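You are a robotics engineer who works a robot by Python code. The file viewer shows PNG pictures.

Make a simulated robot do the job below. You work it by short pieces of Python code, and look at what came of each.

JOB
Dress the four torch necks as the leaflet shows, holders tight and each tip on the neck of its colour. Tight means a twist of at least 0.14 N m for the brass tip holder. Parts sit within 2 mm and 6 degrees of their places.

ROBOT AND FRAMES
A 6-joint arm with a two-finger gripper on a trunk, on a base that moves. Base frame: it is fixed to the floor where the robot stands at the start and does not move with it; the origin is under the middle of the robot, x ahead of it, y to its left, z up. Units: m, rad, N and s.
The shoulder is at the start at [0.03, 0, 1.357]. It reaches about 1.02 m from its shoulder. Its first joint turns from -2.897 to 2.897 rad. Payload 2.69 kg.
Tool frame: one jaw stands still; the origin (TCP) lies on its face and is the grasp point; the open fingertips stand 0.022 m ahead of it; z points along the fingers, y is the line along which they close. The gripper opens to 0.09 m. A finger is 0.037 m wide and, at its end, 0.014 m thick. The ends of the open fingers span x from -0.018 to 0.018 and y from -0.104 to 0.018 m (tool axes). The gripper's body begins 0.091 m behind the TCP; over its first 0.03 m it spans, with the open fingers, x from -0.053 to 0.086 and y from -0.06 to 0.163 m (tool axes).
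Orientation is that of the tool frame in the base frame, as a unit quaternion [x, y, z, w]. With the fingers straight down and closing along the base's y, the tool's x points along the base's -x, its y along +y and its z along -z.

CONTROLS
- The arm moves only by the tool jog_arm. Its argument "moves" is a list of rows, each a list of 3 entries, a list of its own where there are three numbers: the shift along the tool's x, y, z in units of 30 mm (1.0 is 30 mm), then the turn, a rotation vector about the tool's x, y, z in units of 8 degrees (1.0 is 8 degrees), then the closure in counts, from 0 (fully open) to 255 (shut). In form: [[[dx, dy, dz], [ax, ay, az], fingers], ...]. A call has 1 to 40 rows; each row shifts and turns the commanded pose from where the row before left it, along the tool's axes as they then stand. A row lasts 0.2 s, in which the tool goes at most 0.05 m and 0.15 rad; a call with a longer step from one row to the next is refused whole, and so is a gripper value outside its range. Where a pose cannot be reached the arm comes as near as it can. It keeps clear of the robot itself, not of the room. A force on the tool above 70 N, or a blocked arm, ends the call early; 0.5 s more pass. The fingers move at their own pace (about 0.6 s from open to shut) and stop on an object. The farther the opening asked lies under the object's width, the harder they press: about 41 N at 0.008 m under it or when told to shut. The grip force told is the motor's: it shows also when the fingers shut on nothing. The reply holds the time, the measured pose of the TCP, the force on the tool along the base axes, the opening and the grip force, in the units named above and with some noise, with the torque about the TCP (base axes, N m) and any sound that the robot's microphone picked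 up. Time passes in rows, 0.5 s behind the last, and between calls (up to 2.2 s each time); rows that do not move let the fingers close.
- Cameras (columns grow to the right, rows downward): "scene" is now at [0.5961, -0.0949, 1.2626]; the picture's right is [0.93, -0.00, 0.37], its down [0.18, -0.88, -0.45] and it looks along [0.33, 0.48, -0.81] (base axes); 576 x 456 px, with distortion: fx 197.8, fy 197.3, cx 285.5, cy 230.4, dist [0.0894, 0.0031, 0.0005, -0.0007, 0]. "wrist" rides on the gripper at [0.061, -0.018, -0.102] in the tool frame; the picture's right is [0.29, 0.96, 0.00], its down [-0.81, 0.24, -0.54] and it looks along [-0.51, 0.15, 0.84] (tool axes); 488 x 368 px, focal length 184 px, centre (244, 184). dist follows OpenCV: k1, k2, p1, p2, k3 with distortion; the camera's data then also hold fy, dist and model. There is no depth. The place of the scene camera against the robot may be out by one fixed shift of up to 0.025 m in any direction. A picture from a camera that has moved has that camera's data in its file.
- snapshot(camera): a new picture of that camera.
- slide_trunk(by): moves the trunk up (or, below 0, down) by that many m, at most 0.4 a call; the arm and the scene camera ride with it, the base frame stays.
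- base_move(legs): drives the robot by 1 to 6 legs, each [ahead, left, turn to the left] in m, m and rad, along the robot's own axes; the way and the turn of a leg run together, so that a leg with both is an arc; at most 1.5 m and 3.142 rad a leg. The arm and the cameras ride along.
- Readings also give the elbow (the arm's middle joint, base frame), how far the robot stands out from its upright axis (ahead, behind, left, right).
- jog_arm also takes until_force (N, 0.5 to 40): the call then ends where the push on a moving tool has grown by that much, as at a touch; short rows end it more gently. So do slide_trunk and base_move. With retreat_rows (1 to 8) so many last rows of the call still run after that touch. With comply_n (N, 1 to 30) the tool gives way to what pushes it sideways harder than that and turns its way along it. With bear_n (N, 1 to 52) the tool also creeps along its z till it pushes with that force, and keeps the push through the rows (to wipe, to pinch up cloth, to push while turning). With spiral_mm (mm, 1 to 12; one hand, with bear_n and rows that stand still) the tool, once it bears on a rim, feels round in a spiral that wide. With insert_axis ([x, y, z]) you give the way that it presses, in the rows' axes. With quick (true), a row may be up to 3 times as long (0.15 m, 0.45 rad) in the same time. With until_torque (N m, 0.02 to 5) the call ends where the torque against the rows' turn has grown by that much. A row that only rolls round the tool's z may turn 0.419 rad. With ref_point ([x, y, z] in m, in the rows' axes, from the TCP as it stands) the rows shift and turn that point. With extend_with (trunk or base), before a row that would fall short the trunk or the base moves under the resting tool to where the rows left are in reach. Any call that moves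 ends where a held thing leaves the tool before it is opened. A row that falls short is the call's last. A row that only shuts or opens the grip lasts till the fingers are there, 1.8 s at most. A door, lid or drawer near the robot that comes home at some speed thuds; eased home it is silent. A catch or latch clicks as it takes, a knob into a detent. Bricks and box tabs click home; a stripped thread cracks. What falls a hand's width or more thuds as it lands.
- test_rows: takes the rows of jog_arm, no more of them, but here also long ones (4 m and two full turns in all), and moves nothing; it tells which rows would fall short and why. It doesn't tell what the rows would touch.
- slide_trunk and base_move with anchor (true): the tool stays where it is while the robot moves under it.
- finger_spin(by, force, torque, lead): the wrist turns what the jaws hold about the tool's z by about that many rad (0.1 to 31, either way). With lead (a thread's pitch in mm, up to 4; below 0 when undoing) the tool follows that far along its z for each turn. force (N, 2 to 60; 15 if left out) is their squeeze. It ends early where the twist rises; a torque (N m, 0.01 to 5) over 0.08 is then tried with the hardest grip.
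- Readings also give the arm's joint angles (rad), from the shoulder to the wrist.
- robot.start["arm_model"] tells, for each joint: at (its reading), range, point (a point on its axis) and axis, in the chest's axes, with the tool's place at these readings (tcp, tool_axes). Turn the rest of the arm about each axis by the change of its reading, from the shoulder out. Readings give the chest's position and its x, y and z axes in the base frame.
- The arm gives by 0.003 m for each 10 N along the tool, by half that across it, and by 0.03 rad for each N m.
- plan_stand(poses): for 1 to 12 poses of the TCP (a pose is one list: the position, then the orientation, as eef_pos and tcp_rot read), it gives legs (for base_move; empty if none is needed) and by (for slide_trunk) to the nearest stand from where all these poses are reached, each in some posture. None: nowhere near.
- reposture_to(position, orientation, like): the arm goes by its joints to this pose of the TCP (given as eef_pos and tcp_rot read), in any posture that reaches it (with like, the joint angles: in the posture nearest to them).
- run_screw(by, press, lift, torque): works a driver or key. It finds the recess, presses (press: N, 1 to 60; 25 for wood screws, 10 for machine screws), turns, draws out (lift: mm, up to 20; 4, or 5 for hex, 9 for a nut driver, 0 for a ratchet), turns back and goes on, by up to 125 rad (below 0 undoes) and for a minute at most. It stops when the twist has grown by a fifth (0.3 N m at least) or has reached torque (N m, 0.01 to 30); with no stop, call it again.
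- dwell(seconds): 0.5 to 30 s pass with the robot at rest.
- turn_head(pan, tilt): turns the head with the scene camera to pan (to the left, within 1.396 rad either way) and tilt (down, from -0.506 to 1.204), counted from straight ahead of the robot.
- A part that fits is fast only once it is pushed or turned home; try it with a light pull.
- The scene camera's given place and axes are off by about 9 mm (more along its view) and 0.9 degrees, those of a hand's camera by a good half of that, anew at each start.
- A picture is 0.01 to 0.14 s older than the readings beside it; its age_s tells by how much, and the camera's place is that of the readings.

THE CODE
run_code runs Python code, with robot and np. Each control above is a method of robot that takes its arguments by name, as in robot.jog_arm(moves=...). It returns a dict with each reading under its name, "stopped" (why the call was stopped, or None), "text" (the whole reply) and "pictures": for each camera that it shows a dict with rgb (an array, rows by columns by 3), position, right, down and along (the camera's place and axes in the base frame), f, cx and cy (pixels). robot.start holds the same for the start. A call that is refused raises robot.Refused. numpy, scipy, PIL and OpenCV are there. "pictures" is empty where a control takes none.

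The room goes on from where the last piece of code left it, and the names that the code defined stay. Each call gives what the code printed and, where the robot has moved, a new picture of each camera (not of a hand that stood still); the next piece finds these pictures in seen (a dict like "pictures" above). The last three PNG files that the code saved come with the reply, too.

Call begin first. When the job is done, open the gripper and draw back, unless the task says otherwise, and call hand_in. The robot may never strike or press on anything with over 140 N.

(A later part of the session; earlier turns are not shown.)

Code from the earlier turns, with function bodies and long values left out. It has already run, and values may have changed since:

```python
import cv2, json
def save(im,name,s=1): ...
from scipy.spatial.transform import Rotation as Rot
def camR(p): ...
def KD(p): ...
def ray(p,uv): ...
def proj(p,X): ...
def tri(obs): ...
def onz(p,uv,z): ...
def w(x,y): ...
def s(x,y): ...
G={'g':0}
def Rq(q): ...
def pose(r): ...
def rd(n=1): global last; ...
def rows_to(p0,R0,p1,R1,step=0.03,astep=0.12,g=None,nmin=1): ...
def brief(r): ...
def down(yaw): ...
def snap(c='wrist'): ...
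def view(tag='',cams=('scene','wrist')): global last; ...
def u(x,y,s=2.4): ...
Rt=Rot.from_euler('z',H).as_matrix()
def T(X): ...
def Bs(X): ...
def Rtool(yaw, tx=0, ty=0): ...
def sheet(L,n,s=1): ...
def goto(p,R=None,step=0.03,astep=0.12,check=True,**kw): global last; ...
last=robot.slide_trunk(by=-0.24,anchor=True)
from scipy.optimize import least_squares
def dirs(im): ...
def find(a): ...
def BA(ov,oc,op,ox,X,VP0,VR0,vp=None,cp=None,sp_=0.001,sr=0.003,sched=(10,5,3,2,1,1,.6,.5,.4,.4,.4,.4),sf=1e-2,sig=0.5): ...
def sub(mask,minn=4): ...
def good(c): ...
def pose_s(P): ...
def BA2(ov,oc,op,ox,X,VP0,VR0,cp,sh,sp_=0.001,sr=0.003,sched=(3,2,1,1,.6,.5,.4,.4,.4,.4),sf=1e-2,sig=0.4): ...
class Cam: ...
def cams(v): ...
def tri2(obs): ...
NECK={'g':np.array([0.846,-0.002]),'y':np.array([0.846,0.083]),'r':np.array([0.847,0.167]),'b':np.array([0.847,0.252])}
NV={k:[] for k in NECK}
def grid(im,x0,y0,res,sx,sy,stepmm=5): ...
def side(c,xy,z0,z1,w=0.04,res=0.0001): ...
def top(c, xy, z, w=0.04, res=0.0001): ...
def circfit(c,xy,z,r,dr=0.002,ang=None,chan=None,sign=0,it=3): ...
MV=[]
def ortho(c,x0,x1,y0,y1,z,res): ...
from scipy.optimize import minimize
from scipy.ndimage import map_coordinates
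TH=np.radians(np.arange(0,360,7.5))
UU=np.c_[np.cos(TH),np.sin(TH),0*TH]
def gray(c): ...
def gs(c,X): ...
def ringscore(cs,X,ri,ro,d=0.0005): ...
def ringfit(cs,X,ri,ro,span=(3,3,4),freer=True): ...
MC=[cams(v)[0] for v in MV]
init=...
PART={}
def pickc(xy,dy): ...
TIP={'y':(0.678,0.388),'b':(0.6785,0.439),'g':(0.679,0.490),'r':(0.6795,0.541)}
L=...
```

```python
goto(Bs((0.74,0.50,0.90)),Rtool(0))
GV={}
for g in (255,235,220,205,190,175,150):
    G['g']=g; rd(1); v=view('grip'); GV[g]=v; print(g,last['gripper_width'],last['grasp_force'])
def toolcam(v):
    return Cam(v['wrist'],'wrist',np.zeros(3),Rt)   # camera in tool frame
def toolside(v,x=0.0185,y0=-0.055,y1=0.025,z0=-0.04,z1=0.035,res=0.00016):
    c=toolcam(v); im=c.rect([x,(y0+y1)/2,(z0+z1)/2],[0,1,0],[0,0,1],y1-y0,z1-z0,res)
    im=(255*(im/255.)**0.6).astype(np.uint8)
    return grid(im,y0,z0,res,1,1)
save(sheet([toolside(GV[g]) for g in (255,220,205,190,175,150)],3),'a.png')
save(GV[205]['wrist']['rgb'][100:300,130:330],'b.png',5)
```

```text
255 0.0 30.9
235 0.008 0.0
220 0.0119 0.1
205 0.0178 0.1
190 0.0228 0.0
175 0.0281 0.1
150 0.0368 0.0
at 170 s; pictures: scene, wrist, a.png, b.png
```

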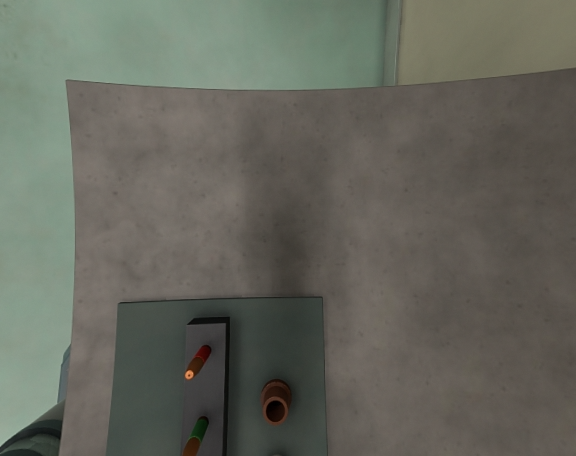

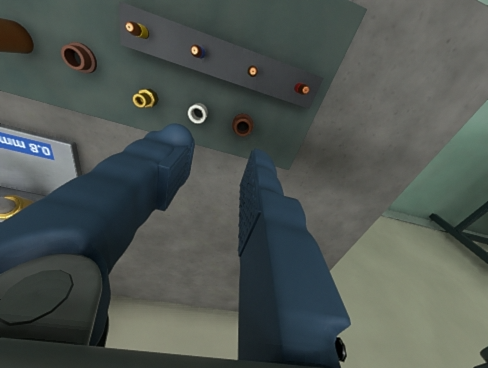

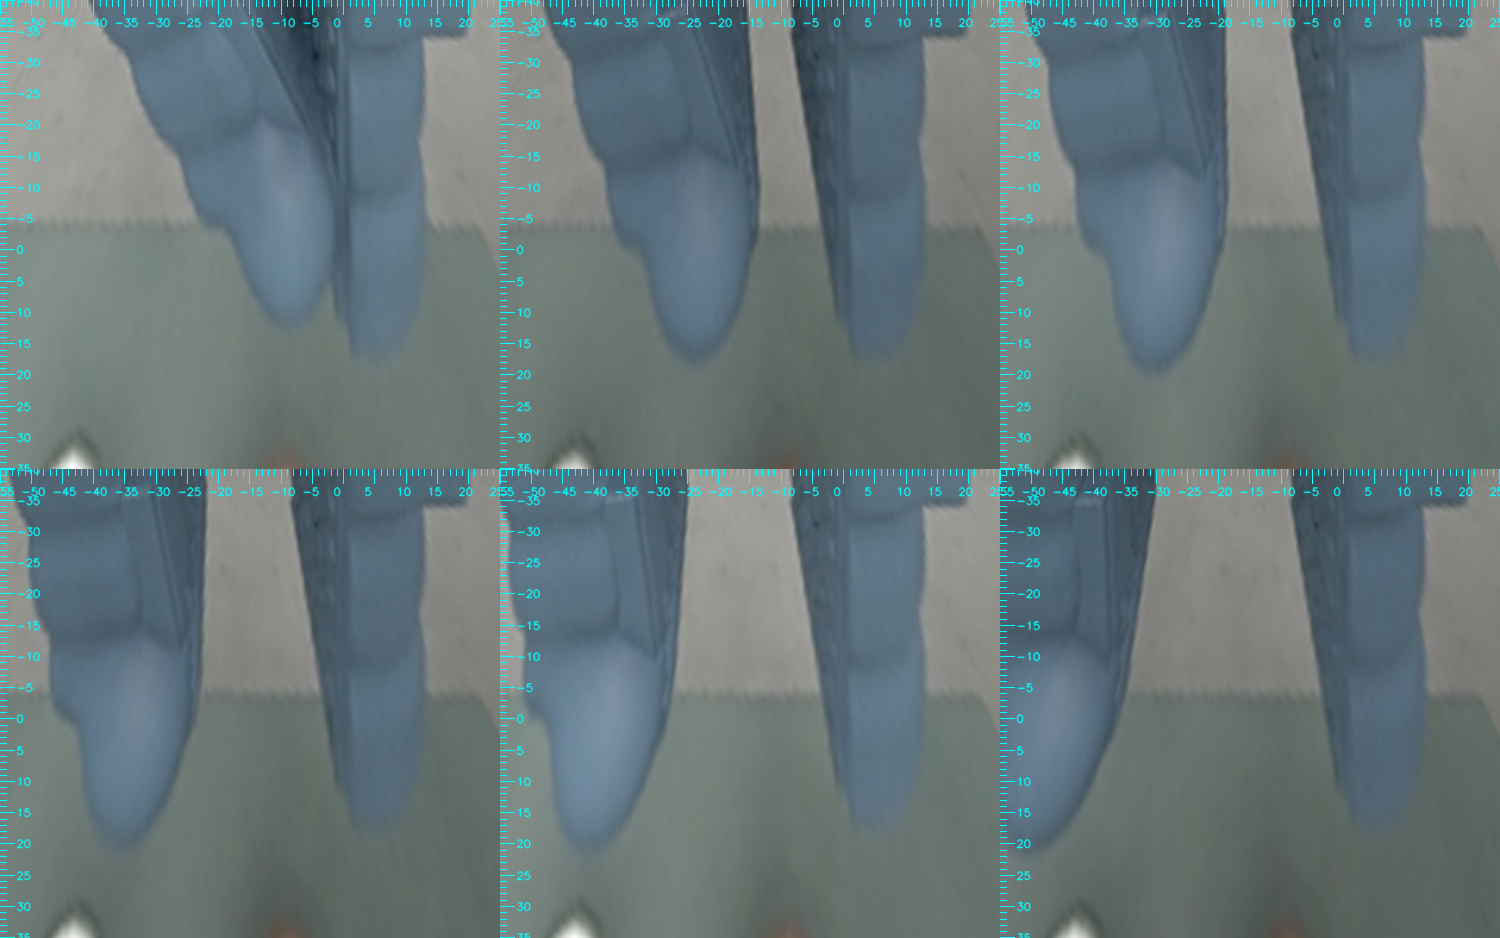

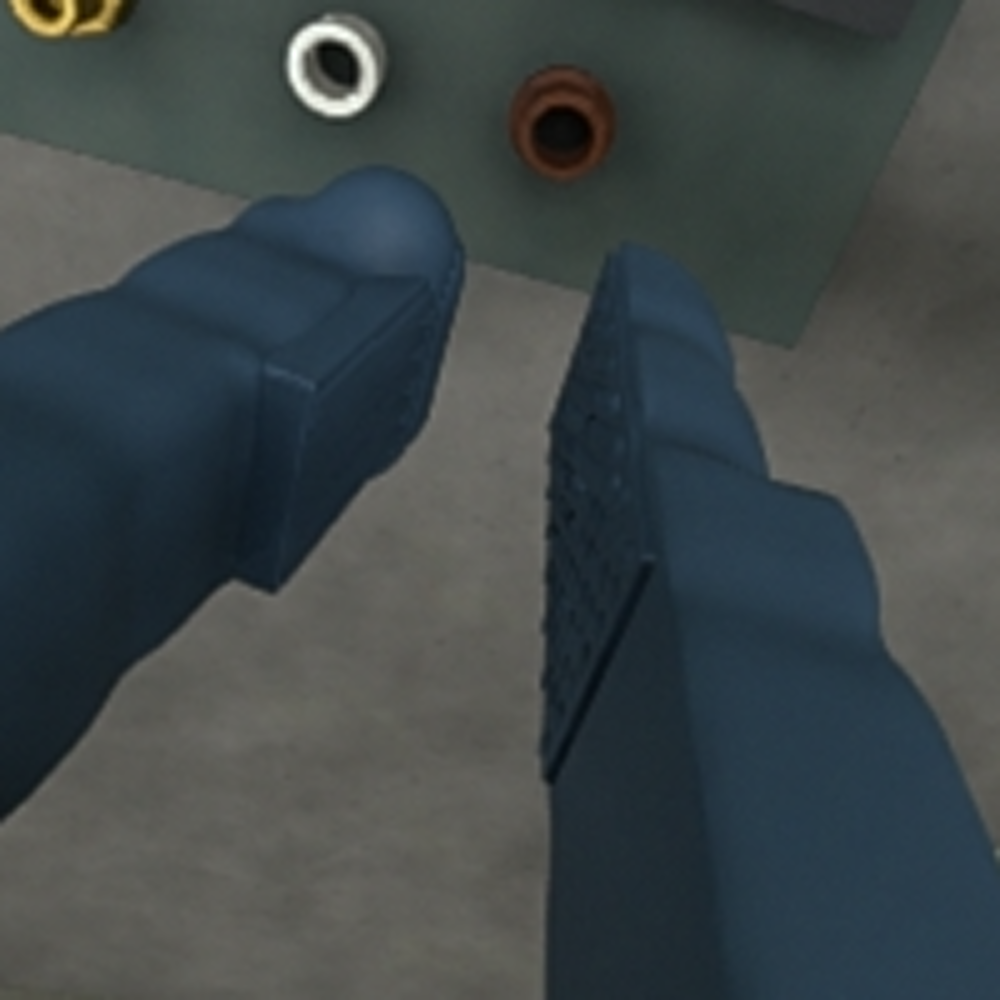

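```python
c=toolcam(GV[205]); print(c.o)
def b5(x,y): return (130+(x+.5)/5-.5,100+(y+.5)/5-.5)
def sym(c,a,b):
    f=least_squares(lambda q:np.r_[c.proj([q[0],q[1],q[2]])-a,c.proj([-q[0],q[1],q[2]])-b],[0.015,-0.01,0],x_scale=0.001); return f.x*1000,f.fun
print('mov top',sym(c,b5(312,388),b5(275,592)))
print('mov tip',sym(c,b5(432,290),b5(425,430)))
print('fix top',sym(c,b5(648,558),b5(546,778)))
print('fix tip',sym(c,b5(612,255),b5(551,427)))
L=[]
for g in (235,205,175):
    im=GV[g]['wrist']['rgb'][115:235,165:275]; L.append((255*np.clip(im/150.,0,1)**0.7).astype(np.uint8))
save(np.hstack(L),'a.png',5)
G['g']=0; rd(1); im=np.mean([snap()['rgb'] for _ in range(1)],0)[90:230,10:120]; save((255*np.clip(im/150.,0,1)**0.7).astype(np.uint8),'b.png',6)
```

```text
[ 0.0605 -0.0198 -0.1025]
mov top (array([ 13.0943, -29.6078, -29.3131]), array([-0.0469, -0.0084,  0.0543,  0.0097]))
mov tip (array([ 10.3316, -20.1429,   3.4134]), array([ 2.5388,  0.6388, -2.7707, -0.6972]))
fix top (array([ 14.8048,   1.1665, -44.621 ]), array([-0.1566, -0.0711,  0.1878,  0.0853]))
fix tip (array([15.0864,  1.0304, 19.8127]), array([-0.0965, -0.0336,  0.1079,  0.0376]))
at 171 s; pictures: scene, wrist, a.png, b.png
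```

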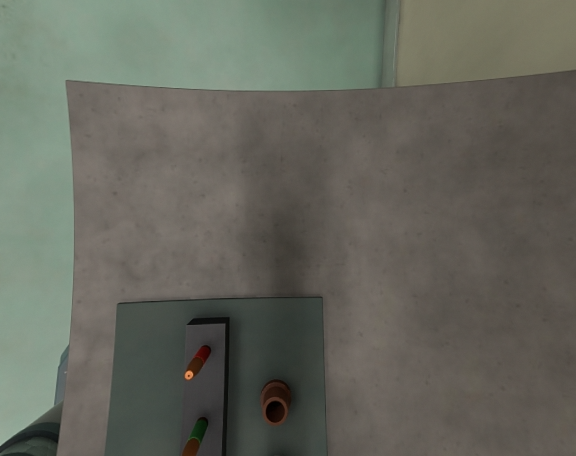

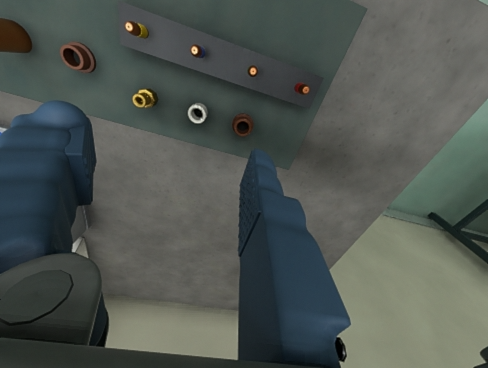

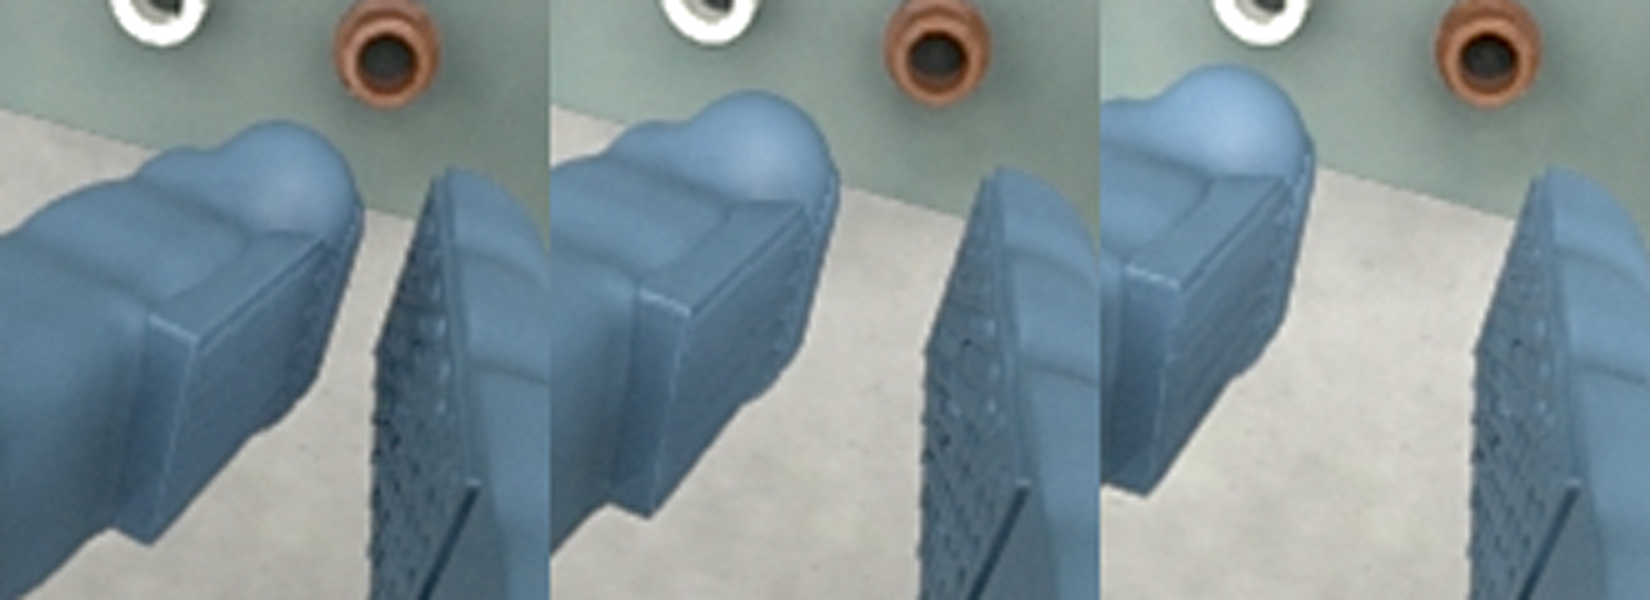

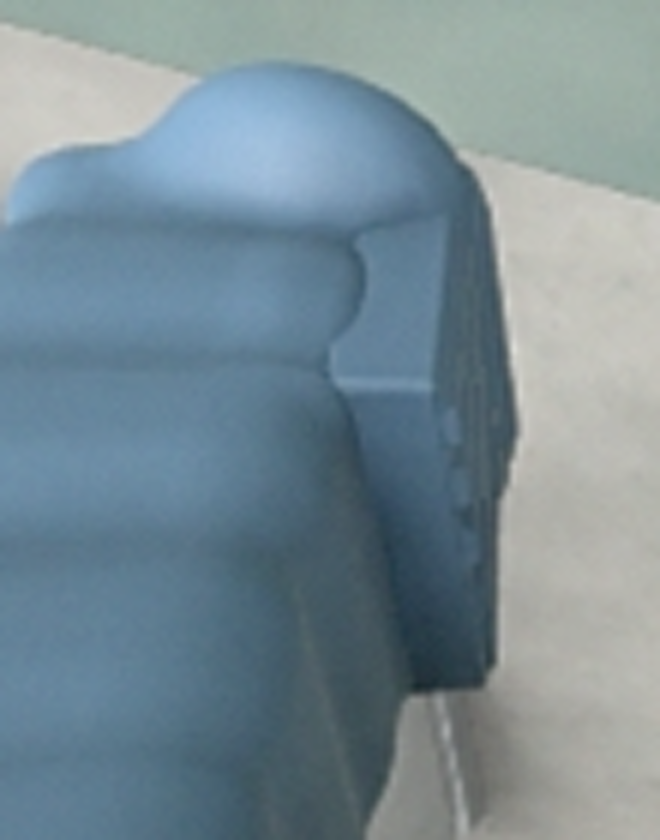

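```python
def a5(x,y,k): return (165+(x-550*k+.5)/5-.5,115+(y+.5)/5-.5)
for k,(g,n,f,tn,tf,cc) in enumerate(((235,(362,203),(318,378),(193,343),(150,545),(283,195)),(205,(838,177),(801,345),(687,315),(650,518),(757,168)),(175,(1312,150),(1283,322),(1178,280),(1146,496),(1232,145)))):
    print(g,'end',sym(c,a5(*n,k),a5(*f,k)),'top',sym(c,a5(*tn,k),a5(*tf,k)))
    d=c.ray(a5(*cc,k))
    for x in (0.009,0.011,0.013): P=c.o+d*(x-c.o[0])/d[0]; print('   centre',P*1000,'r',np.linalg.norm(P-c.o)*15.3/184*1000)
```

```text
235 end (array([13.957 , -8.6865,  7.2998]), array([ 0.8771,  0.2716, -0.9823, -0.3042])) top (array([ 13.0368, -23.8721, -31.8201]), array([ 0.1507,  0.0333, -0.1747, -0.0387]))
   centre [  9.     -19.2092  14.3937] r 10.620898562439251
   centre [ 11.     -19.231    9.8594] r 10.208813930933923
   centre [ 13.     -19.2527   5.3252] r 9.796729299428593
205 end (array([ 13.3565, -18.8026,  10.5093]), array([ 0.5679,  0.1467, -0.6324, -0.1634])) top (array([ 13.021 , -29.5533, -29.5275]), array([-0.0594, -0.0106,  0.0687,  0.0123]))
   centre [  9.     -29.9884  16.3541] r 10.803609178711136
   centre [ 11.     -29.5919  11.7438] r 10.384435482515483
   centre [ 13.     -29.1954   7.1335] r 9.965261786319829
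175 end (array([ 13.4521, -29.0673,  12.2008]), array([ 0.6223,  0.1298, -0.6936, -0.1446])) top (array([ 13.7287, -35.6916, -27.2885]), array([-0.2425, -0.0329,  0.2824,  0.0383]))
   centre [  9.     -40.3345  17.0915] r 10.960632063984317
   centre [ 11.     -39.5366  12.4526] r 10.535365971986622
   centre [ 13.     -38.7387   7.8136] r 10.110099879988926
at 171 s; pictures: none, as the robot has not moved
```

```python
def tp():
    p,R=pose_s(snap('scene')); return T(p),Rt.T@R
def D(yaw=0): return down(np.radians(yaw))     # in table frame
def rel(dp,dr=(0,0,0),step=0.03,astep=0.12,pad=0,R0=None,**kw):
    # shift dp and turn dr (rotvec), both in table axes
    global last
    if R0 is None: R0=Rt.T@pose(last)[1]
    rows=rows_to(np.zeros(3),R0,np.array(dp,float),Rot.from_rotvec(dr).as_matrix()@R0,step,astep)+[[[0,0,0],[0,0,0],G['g']]]*pad
    last=robot.jog_arm(moves=rows,**kw)
    if last['stopped']: print('STOP',last['stopped'])
    return last
def err(p,R):
    a,b=tp(); return np.array(p)-a,Rot.from_matrix(R@b.T).as_rotvec()
G['g']=175
tgt=np.array([0.63,0.40,0.85])
goto(Bs((0.63,0.40,0.90)),Rtool(0)); goto(Bs(tgt),Rtool(0))
for i in range(6):
    e,er=err(tgt,D()); print(e*1000,er*1000,'eef',(tgt-T(last['eef_pos']))*1000,last['time_s'])
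    rel(e,er)
for d in ([0.0005,0,0],[0.0005,0,0],[-0.0005,0,0],[-0.0005,0,0],[0,0.0005,0],[0,0.0005,0],[0,-0.0005,0],[0,-0.0005,0],[0,0,-0.002],[0,0,-0.002],[0,0,0],[0,0,0]):
    a,Ra=tp(); rel(d); b,Rb=tp(); print(np.array(d)*1000,(b-a)*1000,Rot.from_matrix(Rb@Ra.T).as_rotvec()*1000)
```

```text
[ 1.1385 -0.226   1.0108] [ 4.022  -6.6687 -2.6317] eef [ 1.2169 -0.2571  0.4   ] 173.0
[-1.0206  0.0438 -0.4255] [-0.8772 -2.0395  3.1597] eef [-1.1505  0.1371 -1.    ] 173.6
[0.1065 0.2684 0.0403] [-0.5793 -2.0641  2.9461] eef [-0.5916  0.4496 -1.1   ] 173.9
[ 0.0819 -0.1195 -0.2394] [ 0.9852  2.2454 -3.2314] eef [-0.5586  0.0386 -1.4   ] 174.7
[ 0.0181 -0.1092 -0.3193] [ 0.8113  1.9554 -3.0178] eef [-0.6573  0.055  -1.5   ] 174.9
[ 0.1301 -0.0088  1.2593] [1.871  0.7545 6.3022] eef [-0.3614  0.614   0.5   ] 175.4
[0.5 0.  0. ] [ 0.046   0.0882 -0.1667] [-0.29    0.1225  0.2964]
[0.5 0.  0. ] [ 0.8333  0.7579 -0.3525] [-0.4139  0.4875  0.1088]
[-0.5  0.   0. ] [-0.1221 -0.1743  0.4791] [ 0.1825 -0.2648 -0.0009]
[-0.5  0.   0. ] [ 0.0017 -0.0003 -0.099 ] [-0.0082 -0.0493 -0.0004]
[0.  0.5 0. ] [ 0.0003  0.0018 -0.0057] [ 0.0493 -0.0082 -0.0001]
[0.  0.5 0. ] [-1.155   0.9031  0.8028] [-0.0242 -0.3479 -0.0011]
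[ 0.  -0.5  0. ] [ 0.4157 -0.3769 -0.7037] [ 0.032   0.4477 -0.1054]
[ 0.  -0.5  0. ] [-0.0646  0.1148  0.0009] [-0.0077 -0.1498  0.1065]
[ 0.  0. -2.] [-0.029  -0.194  -2.1105] [ 0.0912 -0.1074 -0.0005]
[ 0.  0. -2.] [-0.1315 -0.1809 -2.2   ] [0. 0. 0.]
[0 0 0] [-0.1189 -0.0837  0.0047] [-0.0412  0.1075  0.0005]
[0 0 0] [ 0.     -0.0018  0.0057] [-0.05   -0.0001 -0.    ]
at 181 s; pictures: scene, wrist
```

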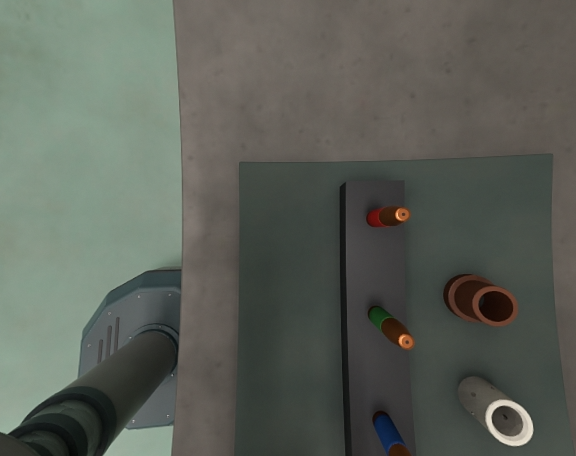

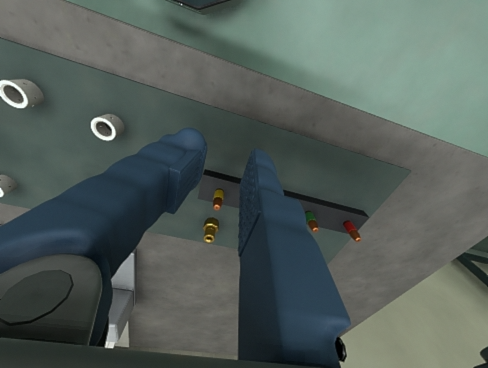

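```python
def fine(p,R,tol=0.0003,tolz=0.0004,tolr=0.006,n=12,off=(0,0,0),verbose=False):
    # bring tool point `off` to p
    off=np.array(off,float)
    for i in range(n+1):
        a,b=tp(); e=np.array(p)-(a+b@off); er=Rot.from_matrix(R@b.T).as_rotvec()
        if verbose: print(e*1000,er*1000)
        if (np.linalg.norm(e[:2])<tol and abs(e[2])<tolz and np.linalg.norm(er)<tolr) or i==n: break
        k=1.0 if np.linalg.norm(e)>0.003 else 0.7
        kr=0.8 if np.linalg.norm(er)>tolr*0.7 else 0
        rel(e*k-np.cross(er*kr,b@off),er*kr,R0=b,pad=1)
        if last['stopped']: break
    return e*1000,er*1000,i
def touch(dz,f=3,step=0.001,**kw):
    r=rel([0,0,-dz],step=step,until_force=f,**kw); return r
print(fine([0.63,0.40,0.813],D()))
r=touch(0.014); print(r['text']); print(tp()[0])
r=rd(3); print(brief(r),tp()[0])
for i in range(3):
    rel([0,0,0.0005],pad=3); print(brief(last),tp()[0])
rel([0,0,0.01])
```

```text
(array([0.0692, 0.0143, 0.0999]), array([ 1.5148,  1.293 , -2.9198]), 7)
STOP stopped in row 10: the force on the tool changed by as much as was asked; the commanded pose now lies on the row's line, as far along as the tool got
time_s: 187.5
eef_pos: [0.5552, 0.4981, 0.8052]
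tcp_rot: [-0.082, 0.997, 0.0, 0.001]
contact_force: [0.6, 0.3, 1.2]
torque: [0.04, 0.0, -0.02]
gripper_width: 0.0285
grasp_force: 0.1
joint angles: [-0.586, 0.586, 0.0, 2.016, -0.002, 0.536, 0.586]
elbow: [0.3859, 0.3375, 1.3457]
joints allow a turn about the tool's z of: [2.443, -3.491]
trunk travel left (down, up): [-0.099, 0.441]
robot x, y, heading: [0.1711, 0.1599, 0.168]
stands out: [0.498, 0.27, 0.408, 0.27]
chest position: [0.1727, 0.1616, 1.0289]
chest axes: [[0.9864, 0.1643, -0.0026], [-0.1643, 0.9864, -0.0015], [0.0023, 0.0019, 1.0]]
head pan, tilt: [0.0, -0.002]
stopped in row 10: the force on the tool changed by as much as was asked; the commanded pose now lies on the row's line, as far along as the tool got
[0.6298 0.3997 0.805 ]
t=188.2 p=[0.5552, 0.4981, 0.8052] q=[-0.082, 0.997, 0.0, 0.001] F=[-0.08, 0.59, 1.19] T=[0.04, 0.02, 0.02] w=0.0285 gf=0.0 stop=None [0.6298 0.3997 0.805 ]
t=189.1 p=[0.5546, 0.4968, 0.8058] q=[-0.082, 0.997, 0.0, 0.001] F=[0.03, 0.1, 0.04] T=[0.0, 0.02, 0.02] w=0.0285 gf=0.1 stop=None [0.6295 0.3994 0.8056]
t=190.0 p=[0.5547, 0.4969, 0.8059] q=[-0.082, 0.997, 0.0, 0.001] F=[0.14, -0.09, 0.24] T=[-0.02, 0.01, -0.02] w=0.0285 gf=0.0 stop=None [0.6296 0.3995 0.8056]
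t=190.9 p=[0.5562, 0.4969, 0.8056] q=[-0.082, 0.997, 0.0, 0.001] F=[-0.11, 0.06, 0.09] T=[0.0, -0.01, 0.0] w=0.0285 gf=0.0 stop=None [0.6295 0.3993 0.8063]
at 192 s; pictures: scene, wrist
```

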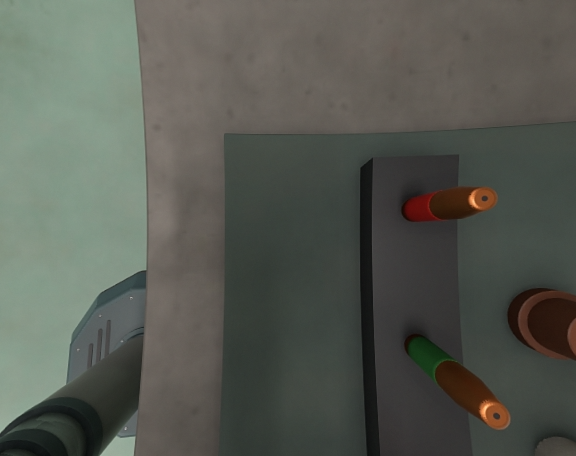

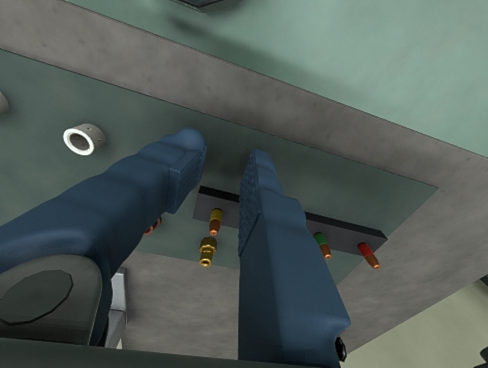

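```python
def FT(n=4):
    r=rd(n); F=T(r['mean force']); return F,T(r['torque'])
for g in (175,201,230):
    G['g']=g; rd(1); fine([0.63,0.40,0.810],D(),tol=0.001,tolr=0.004)
    touch(0.01,f=3); F,Tq=FT(); print(g,last['gripper_width'],tp()[0],F,Tq)
    rel([0,0,-0.0025],step=0.001,pad=2); F,Tq=FT(); print('   ',tp()[0],F,Tq,'y',Tq[0]/F[2])
    rel([0,0,0.008])
```

```text
STOP stopped in row 7: the force on the tool changed by as much as was asked; the commanded pose now lies on the row's line, as far along as the tool got
175 0.0285 [0.6297 0.4002 0.8049] [0.2826 1.0884 1.03  ] [ 0.0312  0.0049 -0.01  ]
    [0.6297 0.4003 0.805 ] [-1.9478 -2.3824  7.11  ] [ 0.0148  0.028  -0.01  ] y 0.002080415398477905
STOP stopped in row 7: the force on the tool changed by as much as was asked; the commanded pose now lies on the row's line, as far along as the tool got
201 0.0185 [0.6302 0.4001 0.8049] [-0.3288  0.2778  1.43  ] [ 0.0181 -0.0131  0.    ]
    [0.6302 0.4002 0.8049] [-0.5228 -0.0954  6.44  ] [0.0181 0.0477 0.01  ] y 0.0028069565377309823
STOP stopped in row 9: the force on the tool changed by as much as was asked; the commanded pose now lies on the row's line, as far along as the tool got
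230 0.0093 [0.6301 0.4003 0.805 ] [0.4849 0.7201 1.24  ] [ 0.0444  0.023  -0.04  ]
    [0.6301 0.4002 0.8049] [-0.3206  0.023   6.51  ] [-0.0066  0.0822  0.04  ] y -0.0010120093130089826
at 216 s; pictures: scene, wrist
```

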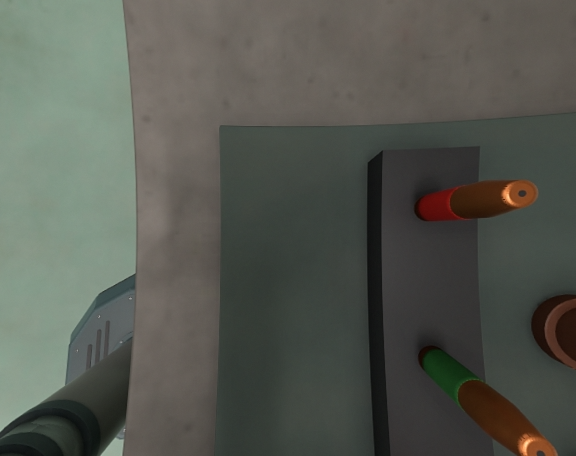

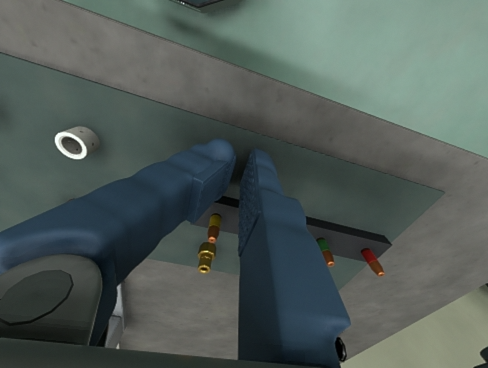

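```python
def travel(xy,z,yaw=0,zsafe=None):
    a,b=tp(); zs=max(a[2],z) if zsafe is None else zsafe
    if zs-a[2]>0.002: goto(Bs((a[0],a[1],zs)))
    goto(Bs((xy[0],xy[1],zs)),Rtool(yaw))
    if zs-z>0.002: goto(Bs((xy[0],xy[1],z)),Rtool(yaw),step=0.02)
G['g']=201
nb=NECK['b']
travel((nb[0],nb[1]+0.0095),0.975,zsafe=1.0); print(fine([nb[0],nb[1]+0.0095,0.970],D(),tol=0.0005),last['gripper_width'])
v=view('over blue'); save(v['wrist']['rgb'][100:260,160:320],'a.png',6)
```

```text
(array([ 0.1511, -0.0588,  0.3652]), array([0.9519, 1.8339, 3.0646]), 8) 0.0191
at 225 s; pictures: scene, wrist, a.png
```

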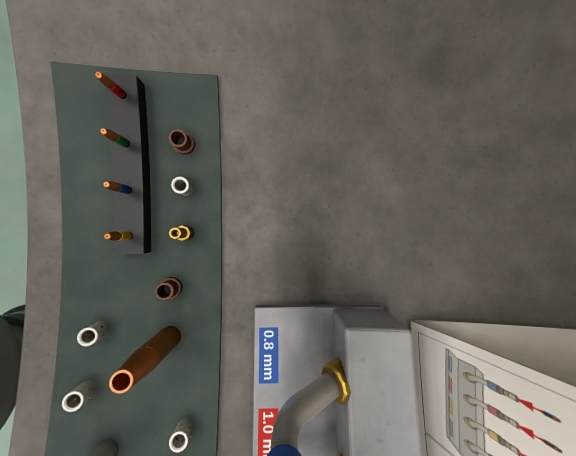

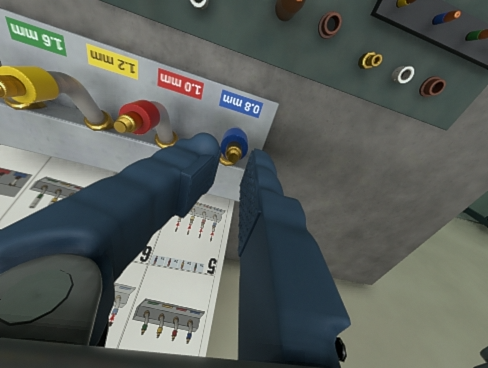

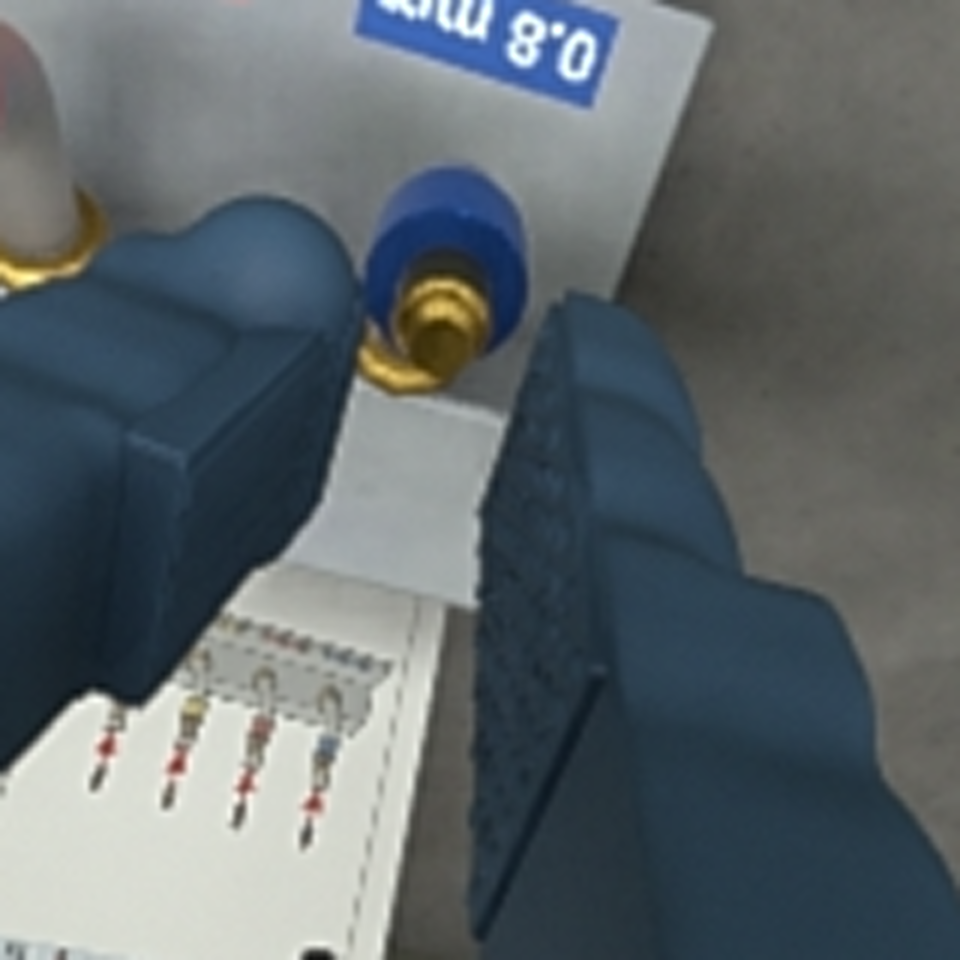

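```python
def rel(dp,dr=(0,0,0),step=0.03,astep=0.12,pad=0,R0=None,**kw):
    global last
    if R0 is None: R0=Rt.T@pose(last)[1]
    rows=rows_to(np.zeros(3),R0,np.array(dp,float),Rot.from_rotvec(dr).as_matrix()@R0,step,astep)+[[[0,0,0],[0,0,0],G['g']]]*pad
    last=robot.jog_arm(moves=rows,**kw)
    if last['stopped'] and 'as much as was asked' not in last['stopped']: print('STOP',last['stopped'])
    return last
for z in (0.950,0.947,0.944,0.942,0.940,0.938):
    a,_=tp(); rel([nb[0]-a[0],nb[1]+0.0095-a[1],0]); 
    touch(a[2]-z,f=4,step=0.002); fine([nb[0],nb[1]+0.0095,z],D(),tol=0.0007,tolr=0.008)
    for sg in (1,-1):
        r=rel([0,sg*0.012,0],step=0.0007,until_force=2.5); st=r['stopped']; F,Tq=FT(3); a,b=tp()
        print('mov' if sg>0 else 'fix','spigot top z_tool %.1f'%((a[2]-0.928)*1000),'axis y_tool %.2f'%((b.T@(np.r_[nb,0.928]-a))[1]*1000),bool(st),F,Tq,last['gripper_width'])
        rel([0,-sg*0.002,0])
a,_=tp(); rel([nb[0]-a[0],nb[1]+0.0095-a[1],0]); rel([0,0,0.04])
```

```text
mov spigot top z_tool 22.1 axis y_tool -17.47 True [-0.2907 -1.6851  1.06  ] [-0.0756  0.0329  0.04  ] 0.0197
fix spigot top z_tool 21.8 axis y_tool -7.22 True [-0.0035  1.136   0.99  ] [ 0.0312  0.0049 -0.03  ] 0.0192
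mov spigot top z_tool 19.1 axis y_tool -15.26 True [-0.1644 -0.3173  0.44  ] [-0.0197  0.0033 -0.05  ] 0.0192
fix spigot top z_tool 18.8 axis y_tool -7.14 True [-0.0266  1.7887 -1.49  ] [-0.0033 -0.0197 -0.01  ] 0.0192
mov spigot top z_tool 15.3 axis y_tool -15.24 True [ 0.5741 -2.2752  0.62  ] [-0.0427 -0.0132  0.02  ] 0.0195
fix spigot top z_tool 15.2 axis y_tool -7.20 True [-0.1531  1.5157  1.15  ] [0.0214 0.0066 0.    ] 0.0192
mov spigot top z_tool 14.3 axis y_tool -15.22 True [-0.0621 -2.443   0.94  ] [-0.046   0.0279 -0.03  ] 0.0196
fix spigot top z_tool 14.1 axis y_tool -7.23 True [-0.1251  1.3793  0.95  ] [ 0.0197 -0.0033 -0.03  ] 0.0191
mov spigot top z_tool 12.4 axis y_tool -13.86 True [-0.4092 -0.8747  0.78  ] [-0.0542 -0.0214 -0.04  ] 0.0191
fix spigot top z_tool 12.4 axis y_tool -7.18 True [-0.0923  1.3941 -0.64  ] [ 0.0477 -0.0181 -0.06  ] 0.0191
mov spigot top z_tool 10.0 axis y_tool -12.82 True [ 0.1201 -0.6181  0.54  ] [-0.0263  0.0247 -0.02  ] 0.0191
fix spigot top z_tool 10.1 axis y_tool -7.16 True [-0.186   1.5618  1.08  ] [0.0312 0.0049 0.    ] 0.0191
at 284 s; pictures: scene, wrist
```

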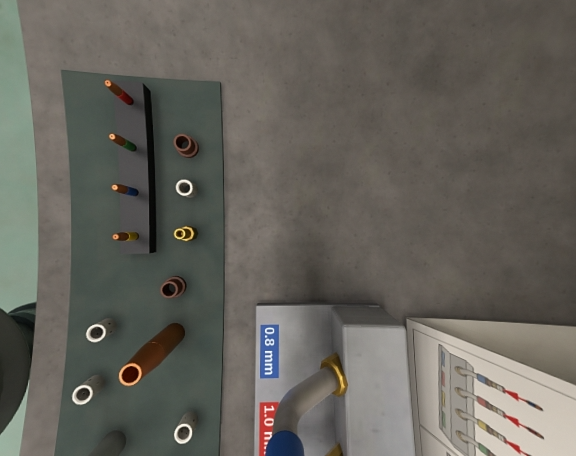

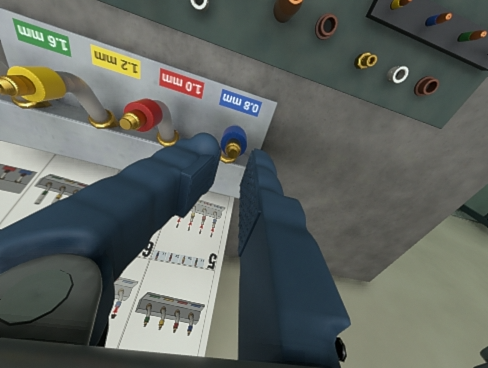

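```python
def DT(yaw=0,phi=0,psi=0):  # phi>0: moving finger lower; psi: about tool y
    return down(np.radians(yaw))@Rot.from_euler('x',-np.radians(phi)).as_matrix()@Rot.from_euler('y',np.radians(psi)).as_matrix()
print(DT(0,10))
ZM=0.7826
travel((0.63,0.42),0.84,zsafe=1.0)
PR=[]
for phi in (6,12,18,26):
    goto(Bs((0.63,0.42,0.83)),Rt@DT(0,phi)); fine([0.63,0.42,0.8125+phi*0.00035],DT(0,phi),tol=0.002,tolz=0.001,tolr=0.004,n=5)
    touch(0.025,f=3); rel([0,0,-0.002],step=0.001,pad=2); F,Tq=FT(); a,b=tp()
    n=b.T@np.array([0,0,-1.]); PR.append((n,a[2]-ZM)); print(phi,n,'support %.2f'%((a[2]-ZM)*1000),F,Tq,'arm',Tq[0]/F[2],last['gripper_width'],last['joint angles'])
    rel([0,0,0.012])
```

```text
[[-1.      0.      0.    ]
 [ 0.      0.9848  0.1736]
 [ 0.      0.1736 -0.9848]]
6 [ 0.0001 -0.1063  0.9943] support 22.20 [-0.2631  0.429   6.39  ] [ 0.0214  0.0066 -0.01  ] arm 0.003344427295278837 0.0191 [-0.578, 0.586, 0.0, 2.023, 0.194, 0.478, 0.412]
12 [ 0.0028 -0.2127  0.9771] support 21.87 [0.0015 0.679  6.52  ] [ 0.0575  0.1019 -0.01  ] arm 0.00882277463539982 0.0191 [-0.532, 0.574, 0.0, 2.07, 0.461, 0.421, 0.122]
18 [-0.0024 -0.3059  0.9521] support 23.23 [ 0.0101 -1.7656  6.25  ] [-0.1874 -0.0296 -0.03  ] arm -0.02998567101148343 0.0188 [-0.489, 0.571, 0.0, 2.1, 0.73, 0.419, -0.176]
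26 [ 0.001 -0.436  0.9  ] support 26.91 [ 0.5575 -0.9748  4.55  ] [-0.1611  0.0066 -0.02  ] arm -0.035409227137412146 0.0187 [-0.429, 0.572, 0.0, 2.142, 1.093, 0.463, -0.576]
at 324 s; pictures: scene, wrist
```

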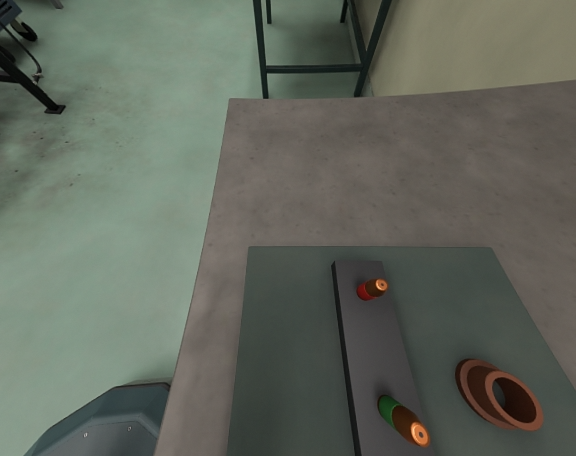

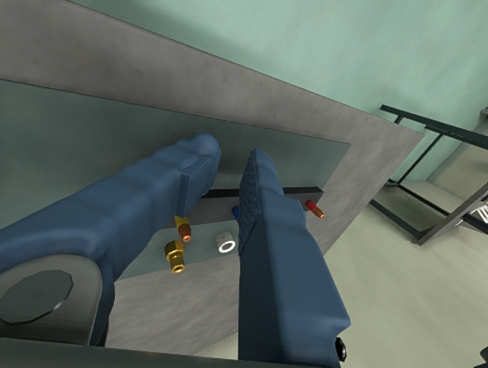

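```python
rel([0,0,0.05]); goto(Bs((0.66,0.40,0.93)),Rtool(0))
last=robot.slide_trunk(by=-0.075,anchor=True); print(brief(last),last['joint angles'],last['trunk travel left (down, up)'],last['chest position'])
AM=robot.start['arm_model']; JI=[0,1,3,4,5,6]
def FK(q,r=None):
    r=last if r is None else r
    R=np.eye(3);t=np.zeros(3)
    for j,qq in zip(JI,q):
        Rj=Rot.from_rotvec(np.array(AM['axis'][j])*(qq-AM['at'][j])).as_matrix(); pj=np.array(AM['point'][j])
        t=t+R@(pj-Rj@pj); R=R@Rj
    C=np.array(r['chest axes']).T
    return T(np.array(r['chest position'])+C@(R@np.array(AM['tcp'])+t)),Rt.T@C@R@np.array(AM['tool_axes']).T
def IK(p,R,yaw):
    az=np.arctan2(p[1]-0.13,p[0]-0.225); q0=[-az,0.4,1.8,0,0.9,az-np.radians(yaw)]
    f=least_squares(lambda q:(lambda a,b:np.r_[(a-p)*3,Rot.from_matrix(b@R.T).as_rotvec()])(*FK(q)),q0); return f.x,f.cost
print(FK([last['joint angles'][j] for j in JI])[0],tp()[0])
def boxpts(x,y,z,d=0.004):
    g=np.stack(np.meshgrid(*[np.linspace(a,b,max(2,int((b-a)/d)+1)) for a,b in (x,y,z)],indexing='ij'),-1)
    m=np.ones(g.shape[:3],bool); m[1:-1,1:-1,1:-1]=False; return g[m]
FIX=np.vstack([boxpts((-.0185,.0185),(0,.015),(-.012,.0224)),boxpts((-.02,.02),(0,.022),(-.05,-.012)),boxpts((-.024,.024),(0,.032),(-.091,-.05))])
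BODY=np.vstack([boxpts((-.053,.086),(-.06,.163),(-.121,-.088),0.008),boxpts((-.075,.10),(-.08,.175),(-.26,-.121),0.012)])
MOV=np.vstack([boxpts((-.0185,.0185),(-.040,-.0195),(-.005,.0125)),boxpts((-.0185,.0185),(-.049,-.024),(-.03,-.005)),boxpts((-.026,.026),(-.062,-.028),(-.09,-.03))])
PIV=np.array([0,-.037,-.068])
def hand(w): return np.vstack([FIX,BODY,(MOV-PIV)@Rot.from_euler('x',(w-0.019)/0.081).as_matrix().T+PIV])
print(hand(0.05)[-len(MOV):].min(0))
OBS={k:(v[0],v[1],{'i':.0125,'h':.009,'d':.0095,'n':.0125}[k[0]],v[2]) for k,v in PART.items()}
OBS.update({'t'+k:(v[0],v[1],.0045,.825) for k,v in TIP.items()}); OBS.update({'N'+k:(v[0],v[1],.0125,.937) for k,v in NECK.items()})
BOX={'rack':((.662,.696),(.368,.561),.7975),'plate':((.81,.97),(-.06,.305),.791),'block':((.895,.965),(-.06,.305),.845)}
def clear(p,R,w,skip=()):
    Q=hand(w)@R.T+p; out=[]
    for k,(x,y,r_,z) in OBS.items():
        if k in skip: continue
        out.append((np.hypot(np.maximum(np.hypot(Q[:,0]-x,Q[:,1]-y)-r_,0),np.maximum(Q[:,2]-z,0)).min(),k))
    for k,(x,y,z) in BOX.items():
        if k in skip: continue
        out.append((np.sqrt(np.maximum(np.maximum(x[0]-Q[:,0],Q[:,0]-x[1]),0)**2+np.maximum(np.maximum(y[0]-Q[:,1],Q[:,1]-y[1]),0)**2+np.maximum(Q[:,2]-z,0)**2).min(),k))
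    out.append((((0.5369+0.5777*Q[:,2]-Q[:,0])*0.866).min(),'leaflet'))
    return [(round(float(a)*1000),k) for a,k in sorted(out)[:2]]
# grip: tool coords of the part's bottom centre
def gripoff(phi,rc,hc,htip):
    # pad touches the part at radius rc, height hc; fixed fingertip is htip above the part's bottom
    R=DT(0,phi); ph=np.radians(phi)
    tip=np.array([0,rc+(hc-htip)*np.tan(ph),htip]); tcp=tip-R[:,2]*0.0224
    return R.T@(-tcp)
GI=gripoff(16.7,0.0125,0.004,0.0025); print(GI)
for k in ('i1','i2','i3','i4'):
    for yaw in (-90,-45,0,45,90,135,180):
        R=DT(yaw,16.7); p=np.r_[PART[k][:2],ZM]-R@GI
        print(k,yaw,clear(p,R,0.03,(k,)),IK(p,R,yaw)[0].round(2))
```

```text
t=327.5 p=[0.5839, 0.5021, 0.93] q=[-0.082, 0.997, 0.0, 0.004] F=[0.2, 0.6, -0.4] T=[-0.02, 0.01, 0.01] w=0.019 gf=0.0 stop=None [-0.555, 0.323, 0.0, 1.791, 0.0, 1.021, 0.557] [-0.024, 0.516] [0.1737, 0.162, 0.9565]
[0.656  0.4013 0.9312] [0.6596 0.3999 0.9296]
[-0.026  -0.0744 -0.0977]
[ 0.     -0.0131  0.0211]
i1 -90 [(14, 'Ng'), (18, 'h2')] [0.45 0.39 2.13 0.35 0.37 0.81]
i1 -45 [(18, 'Ng'), (22, 'h2')] [ 0.51  0.46  2.02  0.48  0.64 -0.11]
i1 0 [(7, 'h1'), (26, 'h2')] [ 0.5   0.54  1.87  0.33  0.91 -0.73]
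i1 45 [(0, 'h2'), (10, 'h1')] [ 0.44  0.6   1.76  0.11  1.07 -1.29]
i1 90 [(0, 'h2'), (34, 'Ng')] [ 0.35  0.6   1.76 -0.11  1.07 -1.85]
i1 135 [(2, 'ng1'), (22, 'h2')] [ 0.28  0.54  1.87 -0.32  0.91 -2.42]
i1 180 [(0, 'ng1'), (11, 'h3')] [ 0.27  0.46  2.02 -0.48  0.64 -3.03]
i2 -90 [(42, 'ng2'), (47, 'ng1')] [0.14 0.25 2.38 0.18 0.23 1.27]
i2 -45 [(28, 'h3'), (33, 'ng2')] [0.24 0.29 2.3  0.59 0.46 0.02]
i2 0 [(11, 'h3'), (29, 'ng1')] [ 0.26  0.38  2.16  0.43  0.73 -0.6 ]
i2 45 [(7, 'ng1'), (16, 'h3')] [ 0.2   0.44  2.04  0.21  0.91 -1.13]
i2 90 [(5, 'nc1'), (21, 'ng1')] [ 0.1   0.46  2.01 -0.03  0.96 -1.65]
i2 135 [(2, 'ng2'), (8, 'nc1')] [ 0.01  0.43  2.07 -0.27  0.87 -2.17]
i2 180 [(0, 'ng2'), (36, 'nc1')] [-0.03  0.35  2.21 -0.49  0.65 -2.71]
i3 -90 [(11, 'Nb'), (21, 'nc2')] [-0.42  0.45  2.03 -0.29  0.41  2.25]
i3 -45 [(1, 'nc2'), (21, 'd3')] [-0.32  0.45  2.03  0.33  0.42  0.83]
i3 0 [(0, 'nc2'), (13, 'rack')] [-0.26  0.51  1.91  0.46  0.69 -0.09]
i3 45 [(1, 'nc2'), (16, 'rack')] [-0.27  0.6   1.75  0.31  0.96 -0.71]
i3 90 [(3, 'Nb'), (21, 'nc2')] [-0.34  0.66  1.63  0.11  1.13 -1.3 ]
i3 135 [(6, 'h4'), (12, 'nc2')] [-0.42  0.66  1.64 -0.11  1.12 -1.88]
i3 180 [(1, 'rack'), (3, 'h4')] [-0.48  0.6   1.75 -0.32  0.95 -2.46]
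i4 -90 [(0, 'rack'), (0, 'tg')] [-0.68  0.64  1.67 -0.31  0.62  2.49]
i4 -45 [(0, 'rack'), (4, 'tg')] [-0.6   0.62  1.72  0.11  0.52  1.3 ]
i4 0 [(0, 'd4'), (19, 'rack')] [-0.53  0.67  1.61  0.38  0.74  0.27]
i4 45 [(5, 'rack'), (8, 'd4')] [-0.52  0.77  1.42  0.33  1.05 -0.44]
i4 90 [(10, 'rack'), (22, 'tg')] [-0.57  0.86  1.24  0.16  1.29 -1.07]
i4 135 [(5, 'rack'), (10, 'd4')] [-0.63  0.89  1.19 -0.04  1.35 -1.71]
i4 180 [(14, 'd4'), (19, 'rack')] [-0.69  0.83  1.31 -0.24  1.2  -2.34]
at 327 s; pictures: scene, wrist
```

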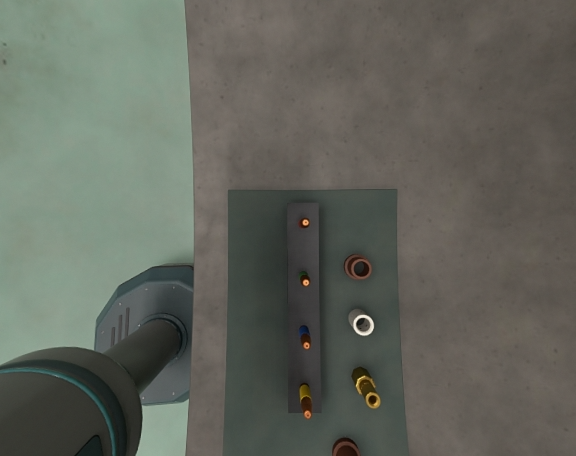

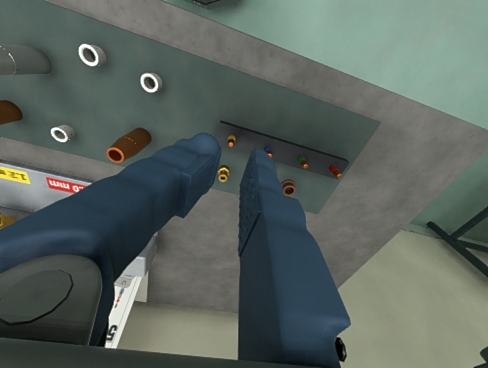

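```python
def gw(w): return int(round(255*(1-w/0.09)))
def scan(k,off,phi,w,z0=ZM,xy=None,skip=(),yaws=range(-120,181,10),top=4):
    out=[]; xy=PART[k][:2] if xy is None else xy
    for yaw in yaws:
        R=DT(yaw,phi); p=np.r_[xy,z0]-R@off; q=IK(p,R,yaw)[0]
        if q[4]<0.42 or abs(q[5])>2.8 or q[2]>2.45: continue
        out.append((clear(p,R,w,(k,)+tuple(skip)),yaw,q.round(2)))
    out.sort(key=lambda o:(-min(o[0][0][0],22),abs(o[1])))
    for o in out[:top]: print(k,o)
GI=gripoff(16.7,0.0125,0.004,0.003)
for k in ('i1','i2','i3','i4'): scan(k,GI,16.7,0.024)
def overlay(c,circles,box=(165,115,275,235),s=7,gam=0.7):
    x0,y0,x1,y1=box
    im=cv2.resize(c.rgb[y0:y1,x0:x1],None,fx=s,fy=s,interpolation=cv2.INTER_CUBIC); im=(255*np.clip(im/230.,0,1)**gam).astype(np.uint8)
    for X,Rp,r_,col in circles:
        uv=(c.proj(X+(UU[::2]*r_)@Rp.T)-[x0,y0]+.5)*s-.5
        for a in uv: cv2.circle(im,(int(a[0]*16),int(a[1]*16)),20,col,-1,cv2.LINE_AA,4)
    return im
RING={'i':[(0.014,0.0095),(0.014,0.0071),(0.004,0.0125)],'h':[(0.026,0.006),(0.026,0.0037),(0.012,0.0083)],'d':[(0.014,0.0095),(0.014,0.0061)],'ng':[(0.064,0.0125),(0.064,0.0102)],'nc':[(0.064,0.0088),(0.064,0.0066),(0.038,0.0125)]}
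def rings(kind,X,Rp=np.eye(3),col=(0,255,0)): return [(np.array(X)+Rp[:,2]*h,Rp,r_,col) for h,r_ in RING[kind]]
def wcam():
    v={'scene':snap('scene'),'wrist':snap('wrist')}; return cams(v)[1]
```

```text
i1 ([(24, 'h2'), (27, 'Ng')], -40, array([ 0.52,  0.46,  2.  ,  0.47,  0.68, -0.19]))
i1 ([(21, 'h1'), (27, 'h2')], -30, array([ 0.52,  0.48,  1.97,  0.44,  0.74, -0.33]))
i1 ([(16, 'h2'), (18, 'Ng')], -60, array([0.5 , 0.43, 2.07, 0.5 , 0.55, 0.13]))
i1 ([(15, 'h2'), (21, 'Ng')], -80, array([0.47, 0.4 , 2.12, 0.44, 0.42, 0.55]))
i2 ([(24, 'h3'), (34, 'ng2')], -40, array([ 0.25,  0.3 ,  2.29,  0.58,  0.49, -0.06]))
i2 ([(32, 'h3'), (33, 'ng2')], -50, array([0.23, 0.29, 2.32, 0.59, 0.43, 0.11]))
i2 ([(15, 'h3'), (36, 'ng2')], -30, array([ 0.26,  0.32,  2.26,  0.56,  0.56, -0.21]))
i2 ([(10, 'h3'), (29, 'ng1')], 0, array([ 0.26,  0.37,  2.16,  0.43,  0.73, -0.6 ]))
i3 ([(16, 'nc2'), (18, 'h4')], 120, array([-0.39,  0.67,  1.62, -0.04,  1.14, -1.68]))
i3 ([(15, 'Nb'), (18, 'rack')], 80, array([-0.32,  0.65,  1.65,  0.16,  1.1 , -1.17]))
i3 ([(14, 'rack'), (17, 'nc2')], 70, array([-0.3 ,  0.64,  1.67,  0.2 ,  1.07, -1.04]))
i3 ([(11, 'h4'), (13, 'nc2')], 130, array([-0.41,  0.66,  1.63, -0.09,  1.13, -1.81]))
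i4 ([(15, 'd4'), (19, 'rack')], 180, array([-0.69,  0.83,  1.31, -0.24,  1.21, -2.34]))
i4 ([(14, 'd4'), (14, 'rack')], 170, array([-0.68,  0.85,  1.27, -0.2 ,  1.25, -2.2 ]))
i4 ([(11, 'rack'), (11, 'd4')], 160, array([-0.67,  0.86,  1.23, -0.15,  1.29, -2.06]))
i4 ([(10, 'rack'), (23, 'tg')], 90, array([-0.57,  0.86,  1.24,  0.16,  1.29, -1.07]))
at 327 s; pictures: none, as the robot has not moved
```

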